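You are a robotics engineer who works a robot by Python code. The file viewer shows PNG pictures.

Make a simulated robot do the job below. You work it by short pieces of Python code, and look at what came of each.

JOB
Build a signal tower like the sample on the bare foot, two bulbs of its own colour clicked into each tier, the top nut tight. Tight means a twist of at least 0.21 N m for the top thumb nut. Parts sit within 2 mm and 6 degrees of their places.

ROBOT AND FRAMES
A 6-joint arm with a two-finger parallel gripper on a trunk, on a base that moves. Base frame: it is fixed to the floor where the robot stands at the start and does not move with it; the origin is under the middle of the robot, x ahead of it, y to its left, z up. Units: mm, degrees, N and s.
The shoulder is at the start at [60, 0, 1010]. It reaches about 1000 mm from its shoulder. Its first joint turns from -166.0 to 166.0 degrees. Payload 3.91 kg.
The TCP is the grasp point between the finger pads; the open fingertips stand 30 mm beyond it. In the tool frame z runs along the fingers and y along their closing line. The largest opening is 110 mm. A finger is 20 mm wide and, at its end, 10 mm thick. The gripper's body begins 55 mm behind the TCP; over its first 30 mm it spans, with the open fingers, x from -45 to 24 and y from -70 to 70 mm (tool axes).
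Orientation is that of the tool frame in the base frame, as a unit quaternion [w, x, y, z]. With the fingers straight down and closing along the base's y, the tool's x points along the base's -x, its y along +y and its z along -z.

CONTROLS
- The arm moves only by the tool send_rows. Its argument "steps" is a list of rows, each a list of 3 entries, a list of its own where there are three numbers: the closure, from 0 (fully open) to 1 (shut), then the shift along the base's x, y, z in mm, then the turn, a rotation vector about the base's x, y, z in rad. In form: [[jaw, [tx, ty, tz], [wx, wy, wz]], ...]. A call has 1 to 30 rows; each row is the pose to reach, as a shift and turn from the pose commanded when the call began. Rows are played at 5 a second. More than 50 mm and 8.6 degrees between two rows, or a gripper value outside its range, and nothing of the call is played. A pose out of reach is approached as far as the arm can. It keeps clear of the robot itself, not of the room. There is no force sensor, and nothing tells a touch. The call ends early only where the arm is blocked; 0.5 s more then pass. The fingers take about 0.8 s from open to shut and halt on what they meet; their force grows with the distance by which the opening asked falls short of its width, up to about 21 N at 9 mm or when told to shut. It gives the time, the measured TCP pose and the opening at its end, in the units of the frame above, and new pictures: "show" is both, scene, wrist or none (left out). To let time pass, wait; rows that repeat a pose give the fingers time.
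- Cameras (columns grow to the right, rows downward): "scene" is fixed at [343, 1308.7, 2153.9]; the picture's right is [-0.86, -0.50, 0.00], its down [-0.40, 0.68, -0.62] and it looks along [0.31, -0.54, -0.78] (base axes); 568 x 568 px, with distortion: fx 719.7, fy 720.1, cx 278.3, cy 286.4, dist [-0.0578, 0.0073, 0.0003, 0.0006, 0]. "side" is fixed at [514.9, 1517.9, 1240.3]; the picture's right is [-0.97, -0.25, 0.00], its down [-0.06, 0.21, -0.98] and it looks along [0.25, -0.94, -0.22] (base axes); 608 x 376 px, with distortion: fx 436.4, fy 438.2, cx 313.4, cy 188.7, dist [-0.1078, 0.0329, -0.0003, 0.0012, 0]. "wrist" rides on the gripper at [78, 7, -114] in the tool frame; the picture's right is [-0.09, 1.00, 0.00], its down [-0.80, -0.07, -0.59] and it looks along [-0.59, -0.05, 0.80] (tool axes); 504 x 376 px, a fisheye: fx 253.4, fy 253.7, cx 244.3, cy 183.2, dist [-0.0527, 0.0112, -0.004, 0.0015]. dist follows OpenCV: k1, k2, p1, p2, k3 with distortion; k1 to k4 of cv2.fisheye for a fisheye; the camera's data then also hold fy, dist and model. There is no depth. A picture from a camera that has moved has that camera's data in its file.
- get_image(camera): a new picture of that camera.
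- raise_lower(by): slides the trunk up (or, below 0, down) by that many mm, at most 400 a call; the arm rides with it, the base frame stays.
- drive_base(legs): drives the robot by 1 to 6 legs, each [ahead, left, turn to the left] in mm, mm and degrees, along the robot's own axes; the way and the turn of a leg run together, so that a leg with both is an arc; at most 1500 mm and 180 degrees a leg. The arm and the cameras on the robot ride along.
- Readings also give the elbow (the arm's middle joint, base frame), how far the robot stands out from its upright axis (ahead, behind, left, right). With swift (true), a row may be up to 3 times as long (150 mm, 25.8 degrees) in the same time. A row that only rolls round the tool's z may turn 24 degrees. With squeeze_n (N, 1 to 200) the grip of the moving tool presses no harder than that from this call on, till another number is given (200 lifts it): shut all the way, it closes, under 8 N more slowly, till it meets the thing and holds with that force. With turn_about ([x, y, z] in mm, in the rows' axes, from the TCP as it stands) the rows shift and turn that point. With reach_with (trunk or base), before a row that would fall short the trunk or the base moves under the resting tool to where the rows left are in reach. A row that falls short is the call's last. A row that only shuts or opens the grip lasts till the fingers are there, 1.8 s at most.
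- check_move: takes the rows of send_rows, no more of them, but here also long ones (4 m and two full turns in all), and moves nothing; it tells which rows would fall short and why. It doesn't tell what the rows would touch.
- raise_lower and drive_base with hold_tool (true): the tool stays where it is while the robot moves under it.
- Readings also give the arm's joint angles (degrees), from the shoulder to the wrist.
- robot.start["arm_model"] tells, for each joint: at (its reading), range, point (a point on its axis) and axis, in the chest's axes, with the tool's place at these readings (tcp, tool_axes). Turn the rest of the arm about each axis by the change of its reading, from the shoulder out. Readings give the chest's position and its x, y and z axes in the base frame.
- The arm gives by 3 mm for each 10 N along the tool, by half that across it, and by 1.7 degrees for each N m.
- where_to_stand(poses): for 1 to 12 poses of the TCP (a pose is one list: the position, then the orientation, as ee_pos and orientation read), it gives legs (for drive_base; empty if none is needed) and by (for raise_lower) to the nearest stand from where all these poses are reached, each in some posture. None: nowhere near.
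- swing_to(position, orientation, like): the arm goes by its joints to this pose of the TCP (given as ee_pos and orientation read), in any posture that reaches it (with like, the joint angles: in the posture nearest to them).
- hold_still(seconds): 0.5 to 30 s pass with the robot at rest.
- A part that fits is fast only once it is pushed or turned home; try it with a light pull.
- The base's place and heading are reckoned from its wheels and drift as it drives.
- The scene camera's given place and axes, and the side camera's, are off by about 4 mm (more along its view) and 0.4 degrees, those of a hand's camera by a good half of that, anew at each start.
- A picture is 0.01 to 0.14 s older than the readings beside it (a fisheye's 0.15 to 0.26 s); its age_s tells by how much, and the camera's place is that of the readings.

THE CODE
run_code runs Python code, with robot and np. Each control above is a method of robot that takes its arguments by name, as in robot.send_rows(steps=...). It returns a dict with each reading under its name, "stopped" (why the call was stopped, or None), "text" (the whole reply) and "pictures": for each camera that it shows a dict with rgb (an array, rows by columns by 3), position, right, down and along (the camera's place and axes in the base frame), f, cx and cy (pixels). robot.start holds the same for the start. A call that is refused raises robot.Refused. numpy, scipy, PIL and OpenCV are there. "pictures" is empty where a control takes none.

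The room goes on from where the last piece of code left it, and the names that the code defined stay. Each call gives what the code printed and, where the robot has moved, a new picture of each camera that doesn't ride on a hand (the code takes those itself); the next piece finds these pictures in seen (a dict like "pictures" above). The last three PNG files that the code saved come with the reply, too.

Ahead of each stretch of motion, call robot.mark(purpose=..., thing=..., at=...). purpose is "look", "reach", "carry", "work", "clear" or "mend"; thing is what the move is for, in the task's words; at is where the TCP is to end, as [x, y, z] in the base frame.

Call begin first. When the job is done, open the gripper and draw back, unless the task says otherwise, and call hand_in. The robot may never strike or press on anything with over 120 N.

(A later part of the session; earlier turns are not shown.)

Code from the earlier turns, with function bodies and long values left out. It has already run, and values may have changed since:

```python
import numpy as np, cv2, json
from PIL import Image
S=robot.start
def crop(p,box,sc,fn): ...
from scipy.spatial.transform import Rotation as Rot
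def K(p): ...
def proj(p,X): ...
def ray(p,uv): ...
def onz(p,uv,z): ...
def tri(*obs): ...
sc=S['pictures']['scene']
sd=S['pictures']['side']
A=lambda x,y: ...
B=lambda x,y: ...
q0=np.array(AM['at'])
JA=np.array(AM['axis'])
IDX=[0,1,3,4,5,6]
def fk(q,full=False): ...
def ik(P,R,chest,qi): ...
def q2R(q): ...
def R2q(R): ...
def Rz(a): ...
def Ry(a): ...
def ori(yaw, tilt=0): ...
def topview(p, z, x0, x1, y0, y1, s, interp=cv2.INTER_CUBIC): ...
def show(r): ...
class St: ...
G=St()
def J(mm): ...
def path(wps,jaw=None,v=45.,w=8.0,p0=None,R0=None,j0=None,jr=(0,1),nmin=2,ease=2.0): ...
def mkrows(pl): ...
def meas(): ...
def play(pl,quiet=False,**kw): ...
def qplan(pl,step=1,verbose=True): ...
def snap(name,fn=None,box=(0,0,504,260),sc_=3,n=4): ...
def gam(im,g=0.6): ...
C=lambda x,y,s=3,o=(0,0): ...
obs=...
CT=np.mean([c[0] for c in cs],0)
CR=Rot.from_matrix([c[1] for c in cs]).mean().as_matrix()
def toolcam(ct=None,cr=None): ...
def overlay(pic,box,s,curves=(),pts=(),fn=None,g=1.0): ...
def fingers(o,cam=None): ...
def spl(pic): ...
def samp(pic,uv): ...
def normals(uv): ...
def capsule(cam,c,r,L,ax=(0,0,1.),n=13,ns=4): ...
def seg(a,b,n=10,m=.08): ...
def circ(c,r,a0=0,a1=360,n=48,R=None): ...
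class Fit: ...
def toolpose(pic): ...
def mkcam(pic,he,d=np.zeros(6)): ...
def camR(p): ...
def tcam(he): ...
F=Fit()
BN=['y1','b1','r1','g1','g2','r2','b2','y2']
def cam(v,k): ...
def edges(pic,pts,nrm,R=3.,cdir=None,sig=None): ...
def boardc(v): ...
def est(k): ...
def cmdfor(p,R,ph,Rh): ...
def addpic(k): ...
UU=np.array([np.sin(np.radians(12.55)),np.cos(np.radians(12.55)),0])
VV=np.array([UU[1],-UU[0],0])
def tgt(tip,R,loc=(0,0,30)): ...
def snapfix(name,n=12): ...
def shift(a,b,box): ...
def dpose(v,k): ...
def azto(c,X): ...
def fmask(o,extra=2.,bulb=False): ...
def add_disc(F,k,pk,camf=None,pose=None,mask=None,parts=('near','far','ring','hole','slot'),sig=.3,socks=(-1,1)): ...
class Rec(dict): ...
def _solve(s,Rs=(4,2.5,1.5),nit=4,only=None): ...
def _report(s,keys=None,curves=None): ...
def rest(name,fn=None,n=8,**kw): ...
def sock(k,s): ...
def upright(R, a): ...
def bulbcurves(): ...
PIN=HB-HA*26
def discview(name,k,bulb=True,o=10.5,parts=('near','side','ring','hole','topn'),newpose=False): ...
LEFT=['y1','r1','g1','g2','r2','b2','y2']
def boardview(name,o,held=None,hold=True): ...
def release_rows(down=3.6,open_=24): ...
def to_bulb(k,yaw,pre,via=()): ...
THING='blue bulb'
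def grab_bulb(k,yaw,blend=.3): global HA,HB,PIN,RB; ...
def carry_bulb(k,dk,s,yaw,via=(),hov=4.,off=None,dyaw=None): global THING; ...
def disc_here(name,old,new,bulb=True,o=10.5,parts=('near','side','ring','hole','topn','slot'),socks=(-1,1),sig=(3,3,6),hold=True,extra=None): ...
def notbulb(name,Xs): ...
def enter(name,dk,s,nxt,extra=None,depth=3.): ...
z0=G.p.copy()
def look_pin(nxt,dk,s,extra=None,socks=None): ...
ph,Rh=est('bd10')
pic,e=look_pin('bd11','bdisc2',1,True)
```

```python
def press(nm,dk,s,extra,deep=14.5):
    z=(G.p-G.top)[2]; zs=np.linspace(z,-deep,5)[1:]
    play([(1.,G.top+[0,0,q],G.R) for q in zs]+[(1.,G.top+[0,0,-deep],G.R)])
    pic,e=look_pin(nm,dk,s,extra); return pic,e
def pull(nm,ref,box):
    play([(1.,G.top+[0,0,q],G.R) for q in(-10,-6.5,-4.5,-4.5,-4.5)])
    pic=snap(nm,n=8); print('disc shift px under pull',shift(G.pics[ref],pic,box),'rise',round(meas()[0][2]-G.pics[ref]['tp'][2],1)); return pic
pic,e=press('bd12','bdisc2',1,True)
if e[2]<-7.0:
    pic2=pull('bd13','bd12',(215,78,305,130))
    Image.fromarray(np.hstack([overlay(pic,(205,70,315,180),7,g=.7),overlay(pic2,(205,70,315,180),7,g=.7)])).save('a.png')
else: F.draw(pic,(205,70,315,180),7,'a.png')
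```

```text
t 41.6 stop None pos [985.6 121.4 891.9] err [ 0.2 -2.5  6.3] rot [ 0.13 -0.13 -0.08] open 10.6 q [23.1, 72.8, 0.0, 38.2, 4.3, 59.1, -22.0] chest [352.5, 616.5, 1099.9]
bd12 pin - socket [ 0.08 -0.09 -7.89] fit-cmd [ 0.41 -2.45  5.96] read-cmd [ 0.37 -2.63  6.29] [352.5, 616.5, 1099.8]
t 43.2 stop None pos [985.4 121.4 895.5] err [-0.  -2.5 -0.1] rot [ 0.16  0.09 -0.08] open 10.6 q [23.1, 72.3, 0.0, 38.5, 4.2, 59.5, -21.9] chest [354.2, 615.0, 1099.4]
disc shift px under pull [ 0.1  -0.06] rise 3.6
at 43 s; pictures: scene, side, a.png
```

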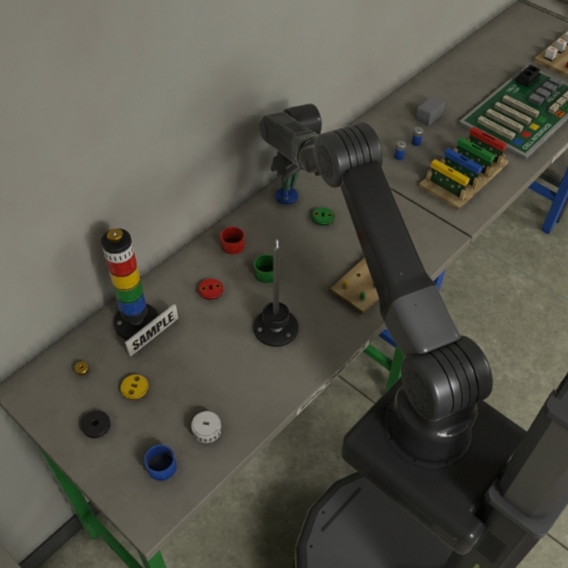

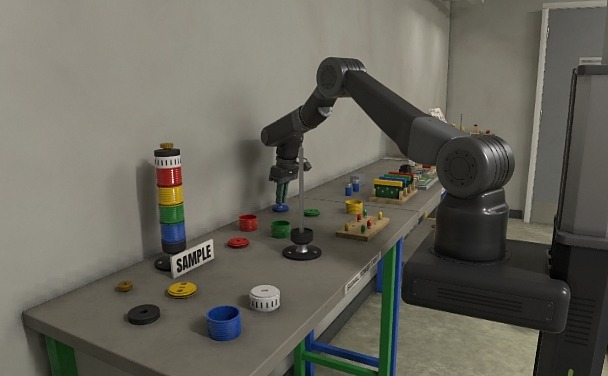

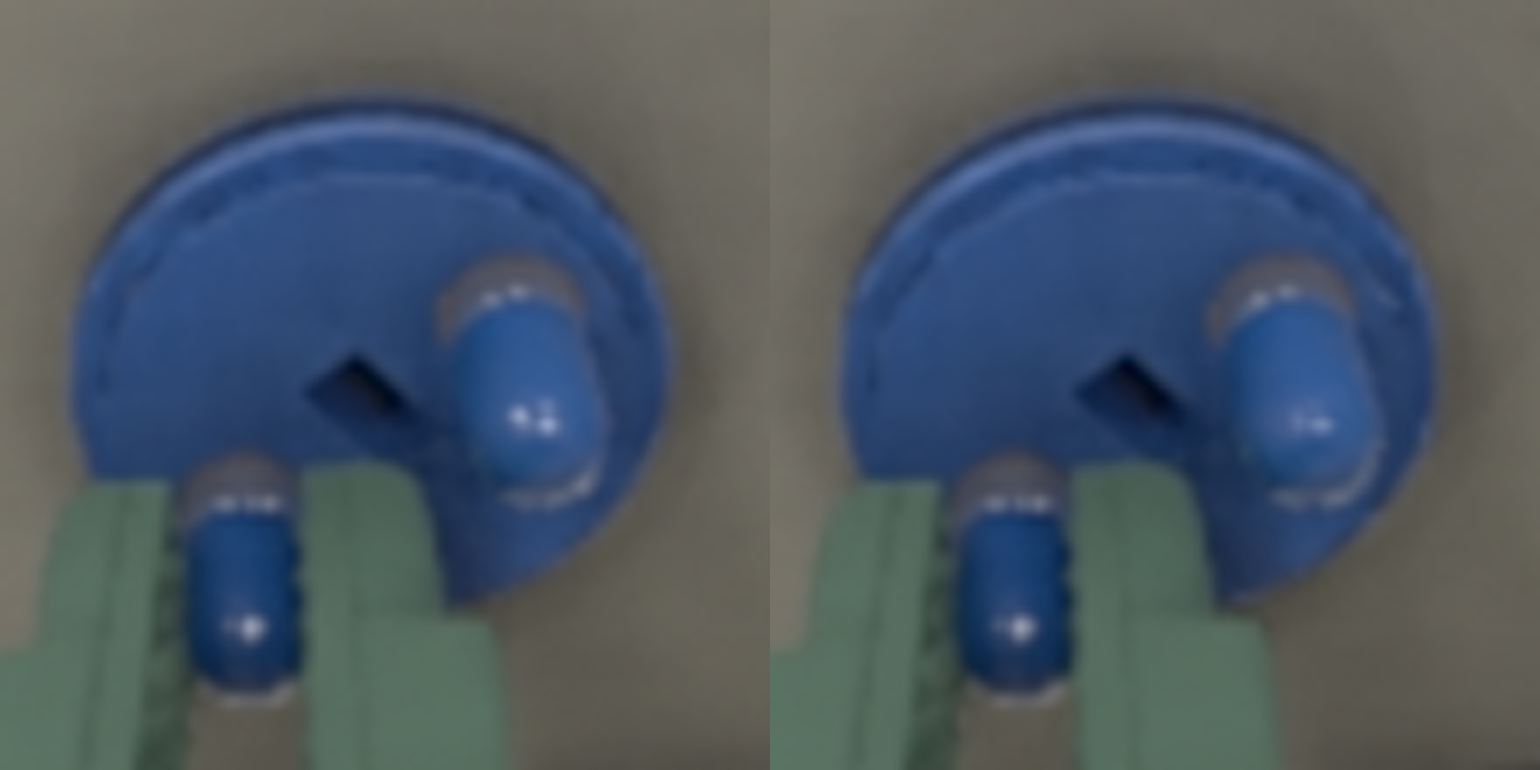

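```python
def boxpts(x0,x1,y0,y1,z0,z1,s=8.):
    g=[np.linspace(a,b,max(2,int(np.ceil(abs(b-a)/s))+1)) for a,b in((x0,x1),(y0,y1),(z0,z1))]
    P=np.stack(np.meshgrid(*g,indexing='ij'),-1); m=np.zeros(P.shape[:3],bool); m[[0,-1]]=True; m[:,[0,-1]]=True; m[:,:,[0,-1]]=True
    return P[m]
def cylpts(a,b,r,s=12.,caps=True):
    a=np.array(a,float);b=np.array(b,float);d=b-a;L=np.linalg.norm(d);d/=L
    e1=np.cross(d,[.3,.5,.8]);e1/=np.linalg.norm(e1);e2=np.cross(d,e1)
    an=np.linspace(0,2*np.pi,int(2*np.pi*r/s)+4,endpoint=False); ring=np.cos(an)[:,None]*e1+np.sin(an)[:,None]*e2
    P=[a+d*t+ring*r for t in np.linspace(0,L,int(L/s)+2)]
    if caps: P+=[e+ring*r*f for e in(a,b) for f in(.3,.65)]
    return np.vstack(P)
CAMBOX=(CT+F.v['he'][:3])+boxpts(-16,16,-16,16,-38,-4)@CR
def handpts(o):
    d={}
    d['finger']=np.vstack([boxpts(-10,10,s*o/2,s*(o/2+10),3,30,5) for s in(-1,1)]+[boxpts(-11,11,s*o/2,s*(o/2+17),-55,3) for s in(-1,1)])
    d['body']=np.vstack([boxpts(-25,25,-70,70,-105,-55),boxpts(-45,-25,-50,50,-105,-58)])
    d['flange']=cylpts([0,0,-105],[0,0,-205],43)
    d['camera']=np.vstack([CAMBOX,boxpts(40,95,-8,22,-152,-120)])
    return d
def armpts(q):
    p_,R_,ps=fk(q,True); sh,el,fo,wr=ps[1],ps[2],ps[3],ps[4]
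    Rm=np.eye(3)
    for i in IDX[:4]: Rm=Rm@Rot.from_rotvec(JA[i]/np.linalg.norm(JA[i])*np.radians(q[i]-q0[i])).as_matrix()
    a6=Rm@JA[5]; a5=Rm@JA[4]
    return {'wrist':cylpts(wr-a6*47,wr+a6*47,48),'fork':np.vstack([cylpts(wr+a6*47,wr+a6*100,38),cylpts(wr+a6*68,wr-a5*200+a6*45,40)]),
            'fore':cylpts(wr-a5*160,el,55),'upper':cylpts(sh,el,68,20),'elbow':cylpts(el-a6*0-[0,0,1],el+[0,0,1],80,20)}
def robotpts(p,R,q,o,r=None):
    r=r or G.r; cp=np.array(r['chest position']); CA=np.array(r['chest axes']).T
    d={k:p+v@R.T for k,v in handpts(o).items()}; d.update({k:cp+v@CA.T for k,v in armpts(q).items()}); return d
sd['f32']=sd['rgb'].astype(np.float32)
d=robotpts(np.array(S['ee_pos']),q2R(S['orientation']),np.array(S['joint angles']),110,S)
def hulls(cm,d): 
    out=[]
    for k,v in d.items():
        h=cv2.convexHull(proj(cm,v).astype(np.float32)).reshape(-1,2); out.append(np.vstack([h,h[:1]]))
    return out
d['camera']=np.array(S['ee_pos'])+CAMBOX@q2R(S['orientation']).T
a=overlay(sd,(480,20,608,240),6,hulls(sd,d),[proj(sd,S['pictures']['wrist']['position']),proj(sd,S['ee_pos'])],g=.6)
Image.fromarray(a).save('a.png')
```

```text
at 43 s; pictures: a.png
```

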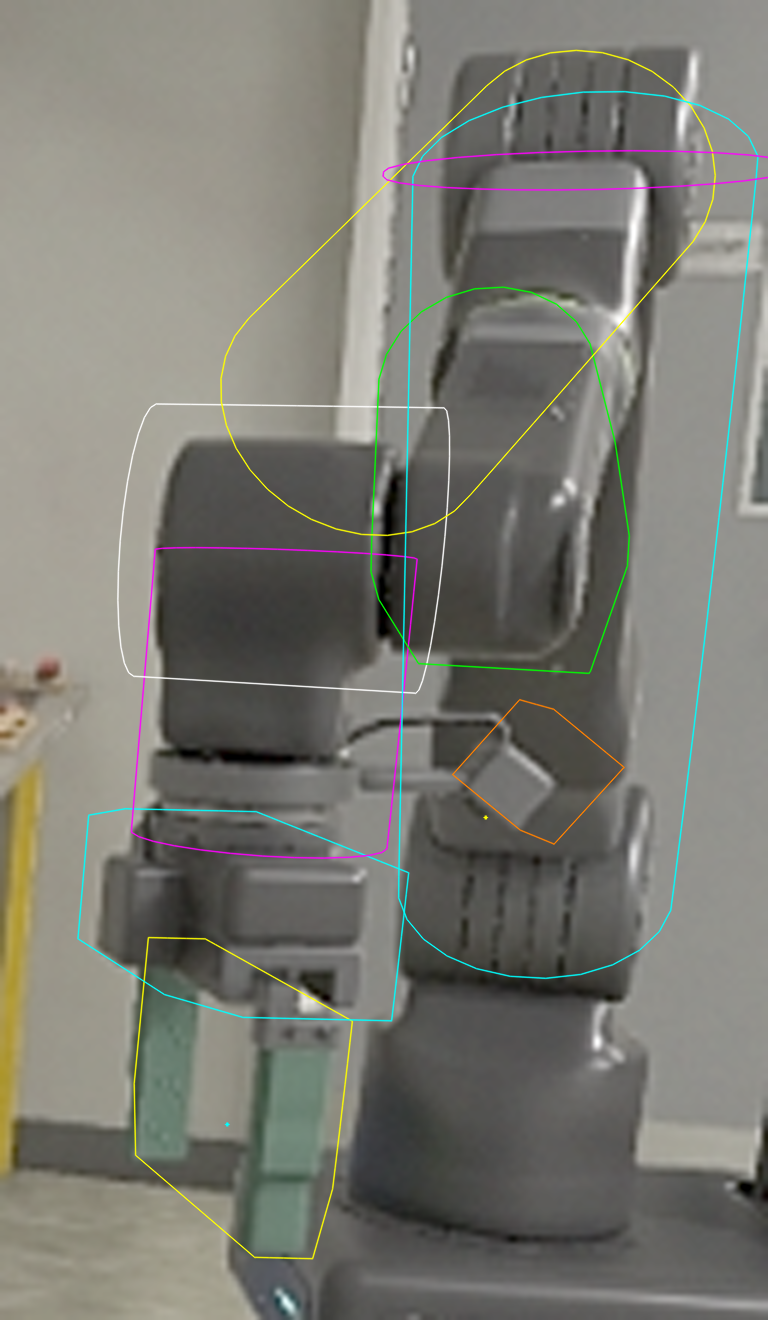

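```python
CAMBOX=(CT+F.v['he'][:3])+boxpts(-13,13,-13,13,-27,-1)@CR
def handpts(o):
    d={}
    d['finger']=np.vstack([boxpts(-10,10,s*o/2,s*(o/2+10),3,30,5) for s in(-1,1)]+[boxpts(-11,11,s*o/2,s*(o/2+17),-55,3) for s in(-1,1)])
    d['body']=np.vstack([boxpts(-25,25,-70,70,-105,-55),boxpts(-45,-25,-50,50,-105,-58)])
    d['flange']=cylpts([0,0,-105],[0,0,-205],38)
    d['camera']=np.vstack([CAMBOX,boxpts(38,88,0,14,-150,-120)])
    return d
def armpts(q):
    p_,R_,ps=fk(q,True); sh,el,fo,wr=ps[1],ps[2],ps[3],ps[4]
    Rm=np.eye(3)
    for i in IDX[:4]: Rm=Rm@Rot.from_rotvec(JA[i]/np.linalg.norm(JA[i])*np.radians(q[i]-q0[i])).as_matrix()
    a6=Rm@JA[5]; a5=Rm@JA[4]
    return {'wrist':cylpts(wr-a6*42,wr+a6*42,44),'fork':np.vstack([cylpts(wr+a6*42,wr+a6*97,38),cylpts(wr+a6*62,wr-a5*220+a6*25,45)]),
            'fore':cylpts(wr-a5*200,el,58),'upper':cylpts(sh,el,68,20)}
c0=cam(F.v,'rod1')
def xy(k,z): return onz(c0,C(*obs[k]),z)[:2]
OB={'rod':(804,496,8,1136),'foot':(804,496,50,858),'footcup':(804,496,29,902),'sample':(1084,636,31,1131),
    'blens':(*xy('blens',881),29,881),'ylens':(*xy('ylens',881),29,881),'rlens':(1021,338,29,881),'glens':(903,373,29,881),
    'buzzer':(*xy('buzzer',875),29,875),'cap':(*xy('cap',853),29,853),'nut':(*xy('nut',856),15,856)}
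for k in('bdisc','gdisc','rdisc','ydisc'): OB[k]=(*F.v[k][:2],29,879)
for i,t in enumerate(np.linspace(-70,70,8)): OB['sign%d'%i]=(*(np.array([1030,640])+t*UU[:2]),14,893)
for k in LEFT: OB[k]=(*F.v[k],6,879)
print({k:np.round(v).tolist() for k,v in OB.items()})
def clearance(pl,o=None,skip=(),q=None,show=4,sub=1,held=None):
    r=G.r; q=np.array(r['joint angles'],float) if q is None else q; cp=np.array(r['chest position']); CA=np.array(r['chest axes']).T; best={}; qs=[]; hp={}
    for i,(j,p_,R) in enumerate(pl):
        q,e=ik(CA.T@(p_-cp),CA.T@R,np.zeros(3),q); qs.append(np.r_[q,e])
        oo=round(max((1-j)*110,o or 0)); 
        if oo not in hp: hp[oo]=handpts(oo)
        d={k:p_+v@R.T for k,v in hp[oo].items()}; d.update({k:cp+v@CA.T for k,v in armpts(q).items()})
        if held is not None: d['held']=p_+held@R.T
        for k,P in d.items():
            c={'wall':(999-P@VV).min(),'table':np.where(P@VV>505,P[:,2]-841,999).min()}
            for n,(x,y,rr,zt) in OB.items():
                if n in skip or (n in BN and n not in LEFT): continue
                dh=np.hypot(P[:,0]-x,P[:,1]-y)-rr; dz=P[:,2]-zt
                c[n]=np.where((dh>0)&(dz>0),np.hypot(dh,dz),np.maximum(dh,dz)).min()
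            for n,val in c.items():
                if n in skip or (k,n) in skip: continue
                if val<best.get((k,n),(1e9,))[0]: best[(k,n)]=(val,i)
    qs=np.array(qs); L=sorted(best.items(),key=lambda x:x[1][0])
    if show:
        print('n',len(pl),'q',qs.min(0)[IDX].round(),qs.max(0)[IDX].round(),'ikerr',qs[:,7].max().round(2),'dq',np.abs(np.diff(qs,axis=0)).max(0)[IDX].round() if len(qs)>1 else '')
        print('  clear',[(a+'-'+b,round(v),i) for (a,b),(v,i) in L[:show]])
    return L,qs
_qplan=qplan
def qplan(pl,lim=3,**kw):
    L,qs=clearance(pl,**kw)
    bad=[(k,v) for k,v in L if v[0]<lim and k[0]!='finger' and k[0]!='held']
    if bad: raise RuntimeError(str(bad))
    return qs
pic=to_bulb('g1',-35,release_rows(open_=19))
F.draw(pic,(100,0,460,230),4,'a.png')
```

```text
{'rod': [804, 496, 8, 1136], 'foot': [804, 496, 50, 858], 'footcup': [804, 496, 29, 902], 'sample': [1084, 636, 31, 1131], 'blens': [830.0, 887.0, 29.0, 881.0], 'ylens': [738.0, 96.0, 29.0, 881.0], 'rlens': [1021, 338, 29, 881], 'glens': [903, 373, 29, 881], 'buzzer': [794.0, 786.0, 29.0, 875.0], 'cap': [992.0, 891.0, 29.0, 853.0], 'nut': [1097.0, 805.0, 15.0, 856.0], 'bdisc': [983.0, 137.0, 29.0, 879.0], 'gdisc': [872.0, 152.0, 29.0, 879.0], 'rdisc': [985.0, 486.0, 29.0, 879.0], 'ydisc': [979.0, 785.0, 29.0, 879.0], 'sign0': [1015.0, 572.0, 14.0, 893.0], 'sign1': [1019.0, 591.0, 14.0, 893.0], 'sign2': [1023.0, 611.0, 14.0, 893.0], 'sign3': [1028.0, 630.0, 14.0, 893.0], 'sign4': [1032.0, 650.0, 14.0, 893.0], 'sign5': [1037.0, 669.0, 14.0, 893.0], 'sign6': [1041.0, 689.0, 14.0, 893.0], 'sign7': [1045.0, 708.0, 14.0, 893.0], 'y1': [719.0, 331.0, 6.0, 879.0], 'r1': [698.0, 234.0, 6.0, 879.0], 'g1': [687.0, 185.0, 6.0, 879.0], 'g2': [671.0, 342.0, 6.0, 879.0], 'r2': [660.0, 293.0, 6.0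, 879.0], 'y2': [639.0, 196.0, 6.0, 879.0]}
n 10 q [ 23.  45.  40.   3.  29. -23.] [ 37.  71.  96.   5.  60. -13.] ikerr 0.0 dq [ 3.  5. 10.  1.  5.  3.]
  clear [('finger-bdisc', -6, 0), ('finger-g1', 11, 9), ('finger-r1', 21, 9), ('fork-wall', 27, 0)]
t 46.7 stop None pos [683.5 188.6 922.2] err [ 0.4 -0.5  3.5] rot [-0.05 -0.2  -0.09] open 22.9 q [37.4, 45.4, 0.0, 95.2, 5.6, 29.4, -19.7] chest [352.7, 614.8, 1099.6]
g1h fit-cmd [0.87 0.52 2.67] [-0.22 -0.08  0.01] d [-0.09  1.43 -0.09 -0.21  0.09 -0.01] sd [0.09 0.09 0.11]
at 47 s; pictures: scene, side, a.png
```

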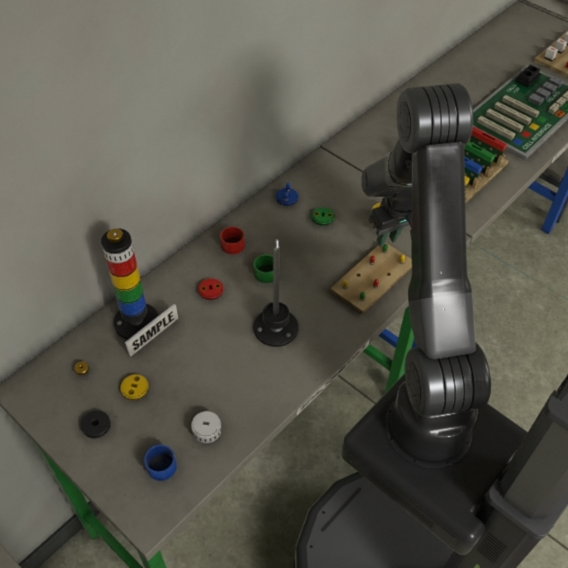

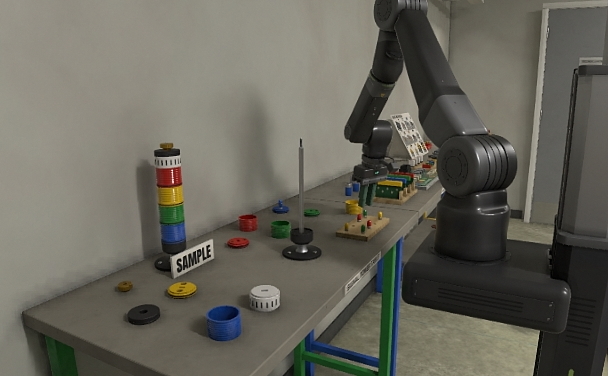

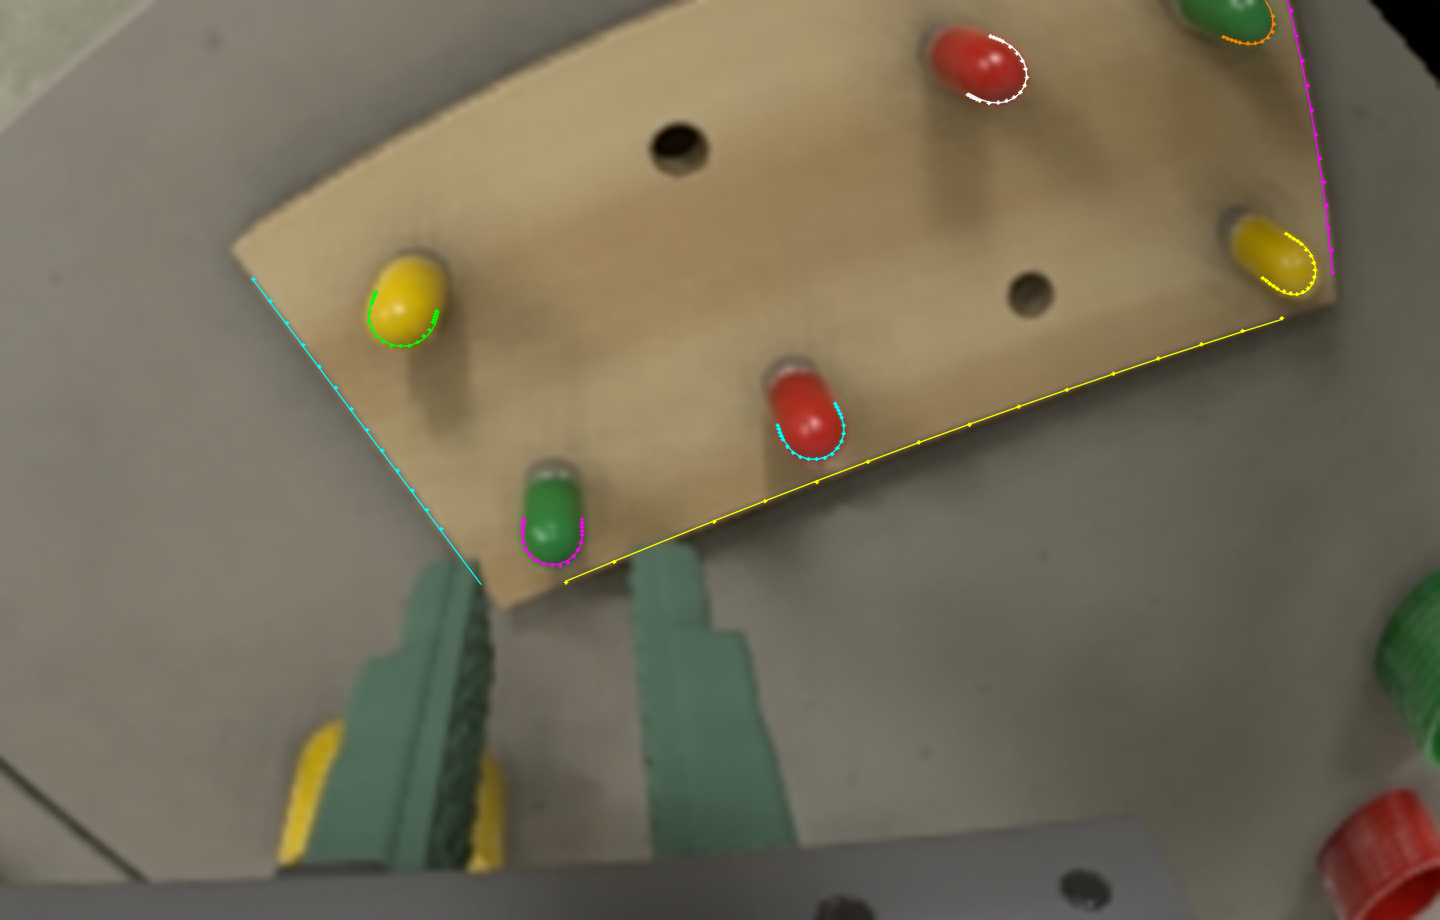

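```python
s1=snapfix('scene'); s2=snapfix('side'); sc['f32']=sc['rgb'].astype(np.float32)
Image.fromarray(np.vstack([np.hstack([overlay(sc,(267,175,307,215),16,g=.7),overlay(s1,(267,175,307,215),16,g=.7)]),np.hstack([overlay(sd,(260,190,300,220),16,g=.7),overlay(s2,(260,190,300,220),16,g=.7)])])).save('a.png')
```

```text
at 47 s; pictures: a.png
```

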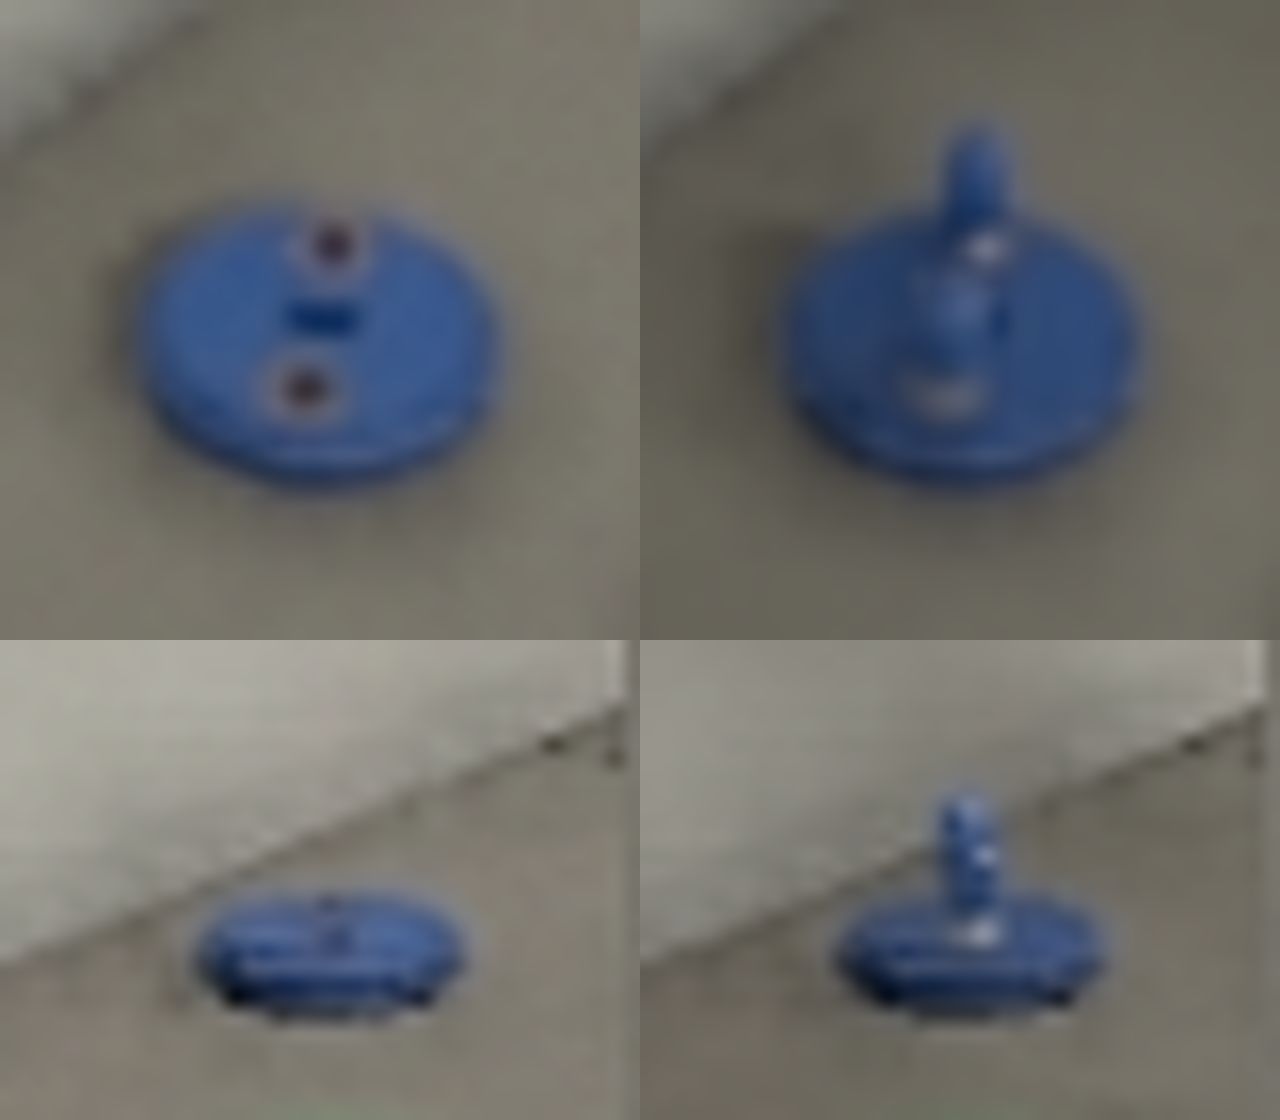

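```python
OFFB=np.array([-.1,-.2,1.2])
pic=grab_bulb('g1',-35,blend=.4)
a=overlay(pic,(215,120,265,180),12,bulbcurves(),g=.7)
OFFD=np.array([-.4,-.6,-.2]); ROFFD=Rot.from_rotvec([0.05,0,0],degrees=True).as_matrix()
carry_bulb('g1','gdisc',1,-35,hov=3.5)
pic=disc_here('gd1','gdisc','gdisc1')
ph,Rh=est('gd1'); e=ph+Rh@PIN-sock('gdisc1',1); print('pin - socket',e)
Image.fromarray(np.hstack([a,F.draw(pic,(160,70,280,190),6)])).save('a.png')
```

```text
t 48.8 stop None pos [682.3 187.4 892.8] err [-0.3 -0.9  2. ] rot [ 0.11  0.07 -0.13] open 10.5 q [37.7, 49.2, 0.0, 94.5, 6.2, 27.1, -20.7] chest [352.8, 614.7, 1099.6]
g1g fit-cmd [ 0.18 -0.02  1.69] [ 0.    0.06 -0.1 ] d [ 0.13  1.01 -0.18 -0.19  0.03  0.02] sd [0.07 0.06 0.1 ]
in hand [-1.85  0.13 20.15] [-0.169  0.002 -0.986]
n 12 q [ 24.  44.  66.   0.  27. -20.] [37. 60. 95.  6. 46. -2.] ikerr 0.0 dq [3. 4. 6. 1. 5. 4.]
  clear [('finger-gdisc', -7, 11), ('finger-table', 23, 0), ('finger-r1', 26, 0), ('finger-y2', 27, 0)]
t 51.5 stop None pos [881.8 160.9 903.6] err [-1.1 -0.6  0.5] rot [ 0.15  0.01 -0.15] open 10.5 q [24.8, 59.8, 0.0, 66.0, 1.0, 44.4, -3.2] chest [353.1, 616.4, 1099.8]
gd1 fit-cmd [-0.43 -0.34  0.06] d [ 0.   -0.01 -0.35  0.02  0.   -0.  ] gdisc1 [871.79 151.74  24.41] [0.51 0.51 0.27]
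pin - socket [ 0.1446362  -0.11740525  3.75347728]
at 52 s; pictures: scene, side, a.png
```

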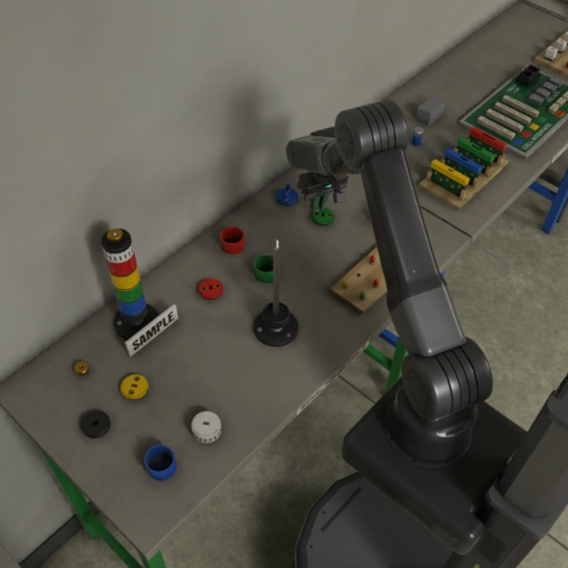

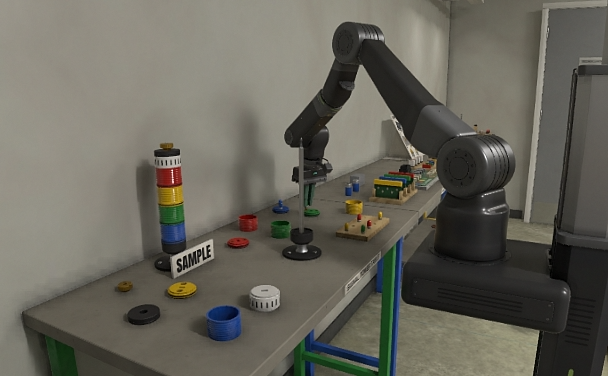

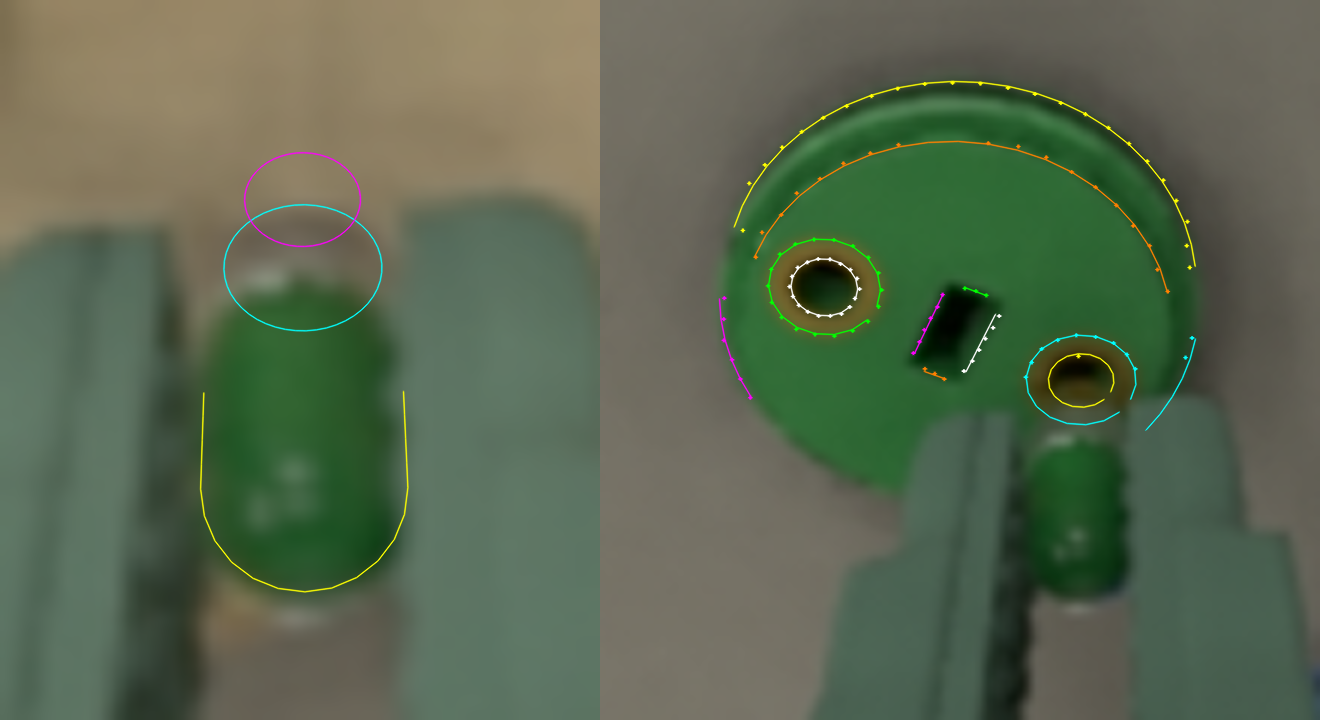

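```python
CNT=[0]
def nn(): CNT[0]+=1; return 'v%d'%CNT[0]
def discbox(name,dk):
    c=cam(F.v,name); X,R=dpose(F.v,dk); uv=proj(c,circ(X-[0,0,8],30)); return (int(uv[:,0].min()),int(uv[:,1].min())-2,int(uv[:,0].max()),132)
def seat(e,dk,s,second,box=(170,70,310,190)):
    robot.mark(purpose='work',thing=THING,at=list(G.p-e-[0,0,7.9]))
    if np.hypot(e[0],e[1])>0.7 and e[2]>2.2:
        a=G.p-[e[0],e[1],e[2]-2.0]; play([(1.,(G.p+a)/2,G.R),(1.,a,G.R)]); pic,e=look_pin(nn(),dk,s,second)
    G.top=G.p-e; h=e[2]
    play([(1.,G.top+[0,0,z],G.R) for z in([h*.7] if h>2.5 else [])+[0.6,-1.5,-3.5]])
    pic,e=look_pin(nn(),dk,s,second)
    if e[2]>-0.4: F.draw(pic,box,8,'a.png'); print('NOT IN'); return False,e
    nm=nn(); pic,e=press(nm,dk,s,second)
    if e[2]>-7.0: F.draw(pic,box,8,'a.png'); print('NOT HOME'); return False,e
    pic2=pull(nn(),nm,discbox(nm,dk))
    Image.fromarray(np.hstack([F.draw(pic,box,5),overlay(pic2,box,5,g=.8)])).save('a.png'); return True,e
ok,e=seat(e,'gdisc1',1,False,(160,70,300,190))
```

```text
t 53.0 stop None pos [882.5 160.7 898.2] err [-0.2 -0.9  2.3] rot [ 0.15  0.01 -0.15] open 10.5 q [24.8, 60.3, 0.0, 66.2, 1.0, 43.7, -3.1] chest [352.8, 616.6, 1099.8]
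v1 pin - socket [-0.21  0.27 -2.14] fit-cmd [-0.61 -0.16  1.43] read-cmd [-0.23 -1.03  2.21] [352.7, 616.7, 1099.8]
t 54.6 stop None pos [882.3 159.3 892.6] err [-0.4 -2.3  7.7] rot [ 0.15 -0.35 -0.02] open 10.5 q [24.9, 61.0, 0.0, 66.1, 1.2, 43.0, -3.4] chest [352.4, 617.4, 1100.1]
v2 pin - socket [-0.25  0.07 -8.43] fit-cmd [-0.94 -0.29  6.11] read-cmd [-0.43 -2.43  7.61] [352.5, 617.4, 1099.9]
t 56.2 stop None pos [882.2 161.  896.3] err [-0.5 -0.6  1.4] rot [ 0.3   0.09 -0.14] open 10.5 q [24.8, 60.5, 0.0, 66.0, 1.1, 43.7, -3.2] chest [353.0, 614.9, 1099.1]
disc shift px under pull [-0.01 -0.26] rise 3.8
at 56 s; pictures: scene, side, a.png
```

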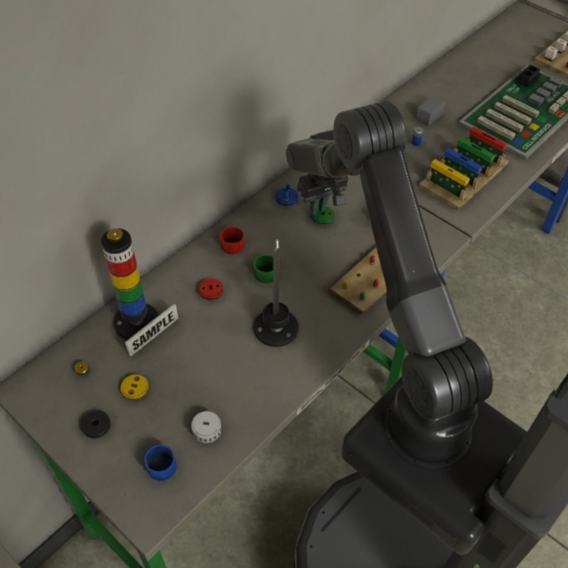

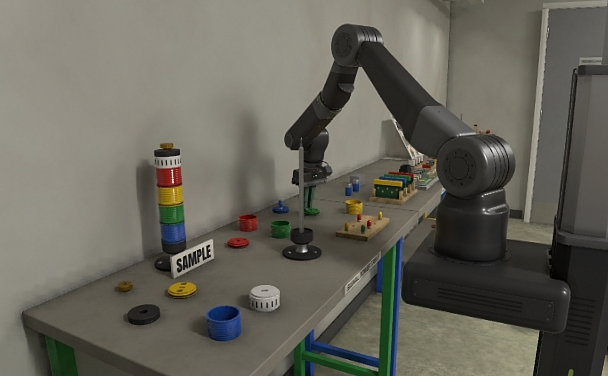

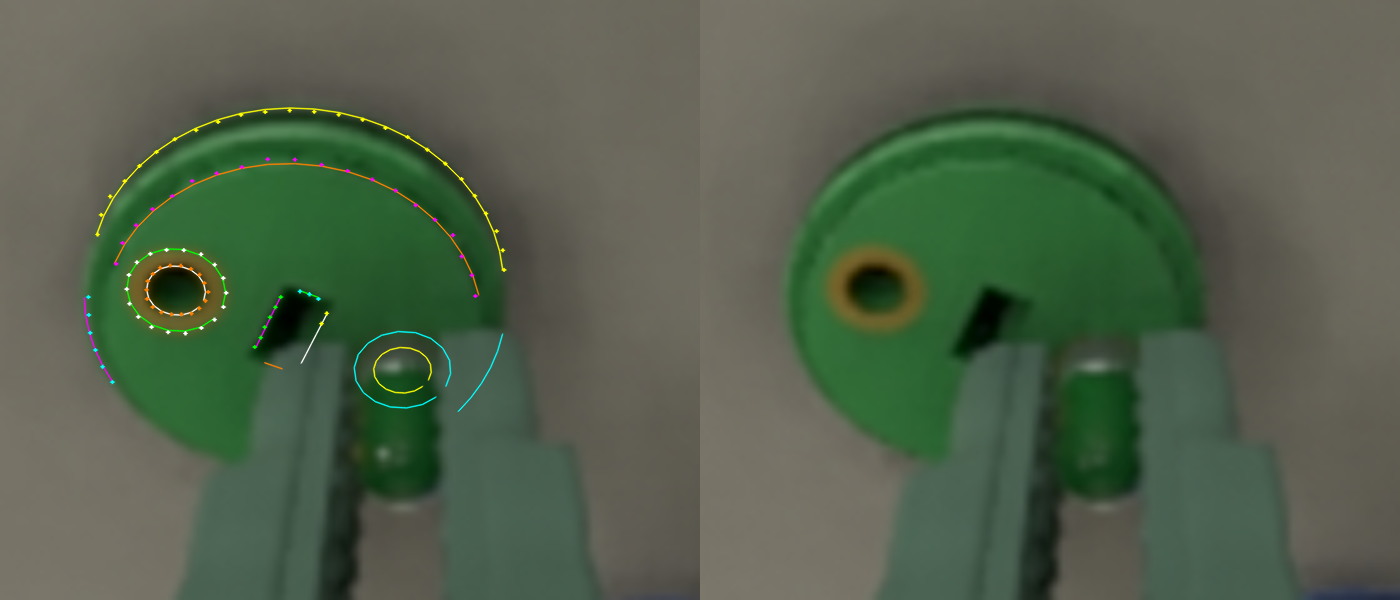

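```python
def fetch(k,yaw,dk,dknew,s,dyaw,second,via_in=(),via_out=(),box=(160,70,320,190),down=4.0):
    pic=to_bulb(k,yaw,release_rows(down,19),via=via_in)
    pic=grab_bulb(k,yaw,blend=.4); a=overlay(pic,(215,120,265,180),12,bulbcurves(),g=.7)
    if not 9.5<G.r['opening']<11.5: raise RuntimeError('grip')
    carry_bulb(k,dk,s,dyaw,hov=3.5,via=via_out); nm=nn()
    pic=disc_here(nm,dk,dknew,socks=(s,) if second else (-1,1),extra=notbulb(nm,[sock(dk,-s)]) if second else None)
    ph,Rh=est(nm); e=ph+Rh@PIN-sock(dknew,s); print('pin - socket',e)
    Image.fromarray(np.hstack([a,F.draw(pic,box,6)])).save('a.png'); return e
e=fetch('g2',-35,'gdisc1','gdisc2',-1,-38,True,box=(190,70,330,190))
```

```text
n 9 q [22. 36. 67. -1. 13. -3.] [ 24.  59. 119.   0.  45.   2.] ikerr 0.0 dq [1. 5. 9. 1. 6. 1.]
  clear [('finger-gdisc', -6, 0), ('finger-g2', 11, 8), ('finger-r2', 23, 8), ('finger-y1', 27, 7)]
t 60.0 stop None pos [667.9 344.7 918.8] err [ 0.7 -0.2  0.5] rot [ 0.05 -0.24 -0.08] open 23.9 q [22.1, 37.6, 0.0, 118.6, 0.3, 13.5, -0.1] chest [352.0, 616.2, 1098.4]
g2h fit-cmd [ 1.66 -0.5   0.94] [ 0.06 -0.23 -0.06] d [ 0.4  -0.24  0.83 -0.02  0.03 -0.  ] sd [0.14 0.1  0.2 ]
t 62.6 stop None pos [666.  344.3 892.1] err [-0.5 -0.7  0.6] rot [ 0.05  0.02 -0.12] open 10.8 q [22.1, 42.3, 0.0, 119.0, -1.9, 8.7, 2.0] chest [352.1, 616.2, 1098.4]
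g2g fit-cmd [ 0.1  -0.68  1.17] [-0.   -0.01 -0.21] d [-0.15 -0.08  0.58 -0.    0.   -0.07] sd [0.13 0.11 0.2 ]
in hand [-1.96  0.66 20.35] [-0.171 -0.003 -0.985]
n 13 q [22. 35. 69. -2.  9. -2.] [ 27.  58. 119.  -0.  45.   3.] ikerr 0.0 dq [1. 5. 8. 1. 8. 2.]
  clear [('finger-gdisc', -7, 12), ('finger-table', 23, 0), ('finger-r2', 30, 0), ('finger-y1', 32, 0)]
t 66.3 stop None pos [852.2 148.5 902.5] err [-0.9 -0.4 -0.8] rot [0.05 0.21 0.01] open 10.8 q [27.2, 58.5, 0.0, 69.3, 0.1, 42.4, -2.1] chest [352.1, 615.0, 1099.7]
v4 fit-cmd [-0.54 -0.06 -1.01] d [-0.04  0.02 -0.23 -0.    0.05  0.  ] gdisc2 [873.13 150.93  23.11] [0.53 0.51 0.84]
pin - socket [-1.51829375  1.0644146   2.6723439 ]
at 67 s; pictures: scene, side, a.png
```

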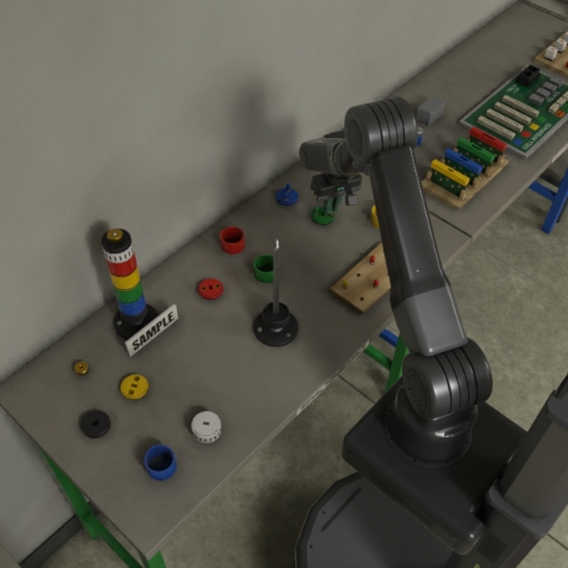

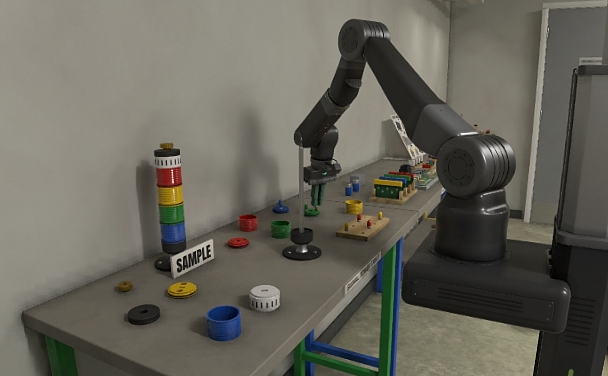

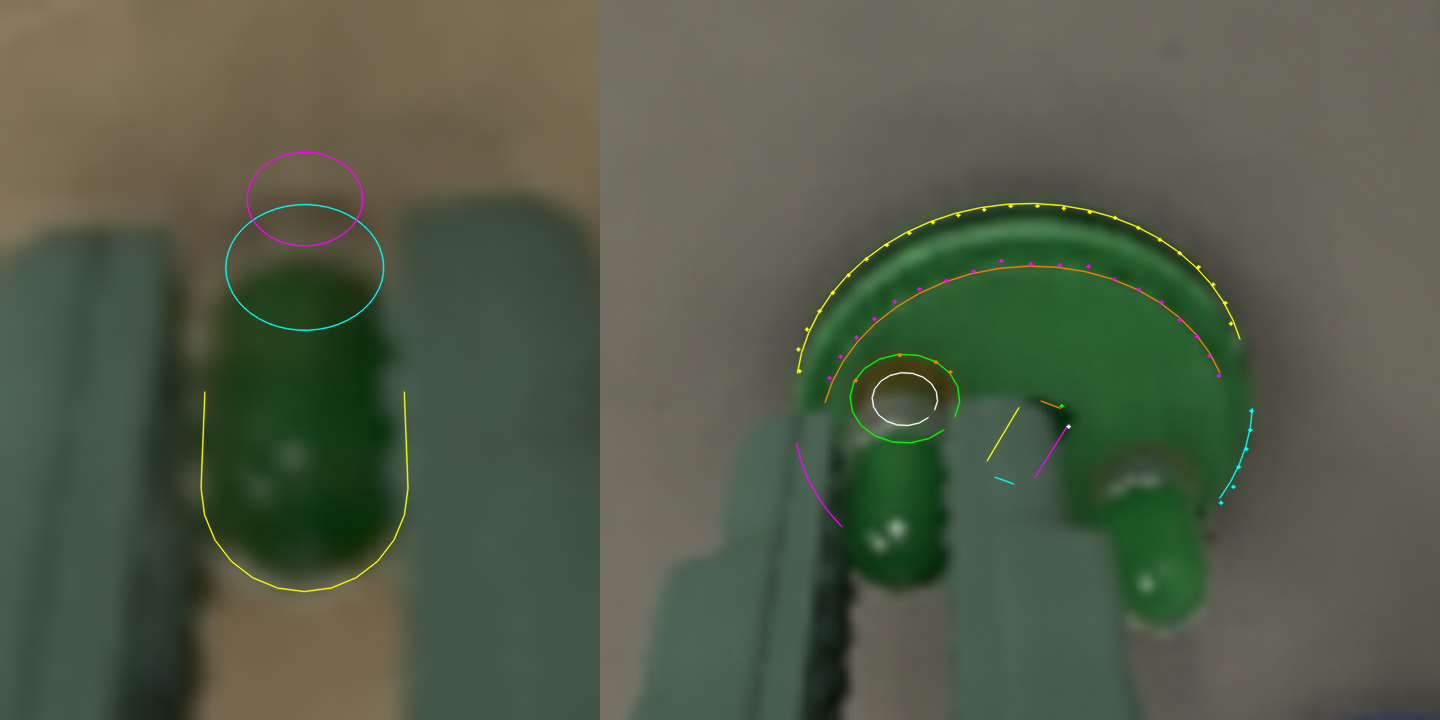

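```python
box=(224,124,256,176)
names=['g1g','gd1','v2','g2g','v4','bd2','bd8']
Image.fromarray(np.hstack([overlay(G.pics[k],box,7,g=.55) for k in names])).resize((1568,364)).save('a.png')
Image.fromarray(np.hstack([overlay(G.pics[k],box,20,g=.55) for k in ('gd1','v4')])).save('b.png')
F.draw(G.pics['g2g'],(0,0,504,230),3,'c.png')
for k in names:
    P_=samp(G.pics[k],np.c_[np.full(48,239.6),np.arange(126,174.)]); print(k,' '.join('%3d'%x for x in P_.mean(1)))
```

```text
g1g  93  92  91  91  89  90  91  92  93  93  91  75  62  64  70  74  66  46  34  34  36  38  39  39  37  36  37  38  37  36  36  40  51  59  48  49  46  33  26  28  31  32  33  41  61  81  68  57
gd1  43  40  30  16   4   2   5  19  29  29  33  46  55  56  58  62  57  44  35  35  36  36  35  35  34  32  32  33  34  34  33  38  50  59  45  40  35  25  20  22  26  28  29  37  62  87  78  68
v2  37  37  36  35  35  36  35  36  36  36  38  40  42  44  47  56  69  73  46  29  29  29  29  29  30  30  30  31  32  32  33  35  39  41  38  41  38  27  22  24  27  29  31  37  58  80  69  61
g2g  64  64  64  62  61  60  60  62  62  57  47  42  43  47  47  34  22  18  18  20  21  21  20  19  19  17  16  17  17  17  22  33  33  23  19  16  13  12  14  17  20  27  43  60  68  65  63  64
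v4  39  38  38  36  33  31  31  31  37  47  59  62  61  68  79  61  44  40  39  40  40  40  40  38  38  36  35  35  36  36  55  97 100  65  40  29  23  21  22  24  25  29  43  59  69  69  69  69
bd2  47  41  22   5   1  10  28  36  38  43  56  62  64  64  67  76  71  53  47  48  48  47  47  46  43  41  41  41  43  45  46  46  43  47  57  46  32  28  29  29  30  30  37  57  64  50  46  47
bd8  44  46  44  35  21  13  29  34  31  35  50  58  60  60  68  88  84  61  53  54  53  51  50  49  48  46  46  46  47  48  51  50  48  53  64  51  35  30  29  30  30  30  39  63  72  58  53  53
at 67 s; pictures: a.png, b.png, c.png
```

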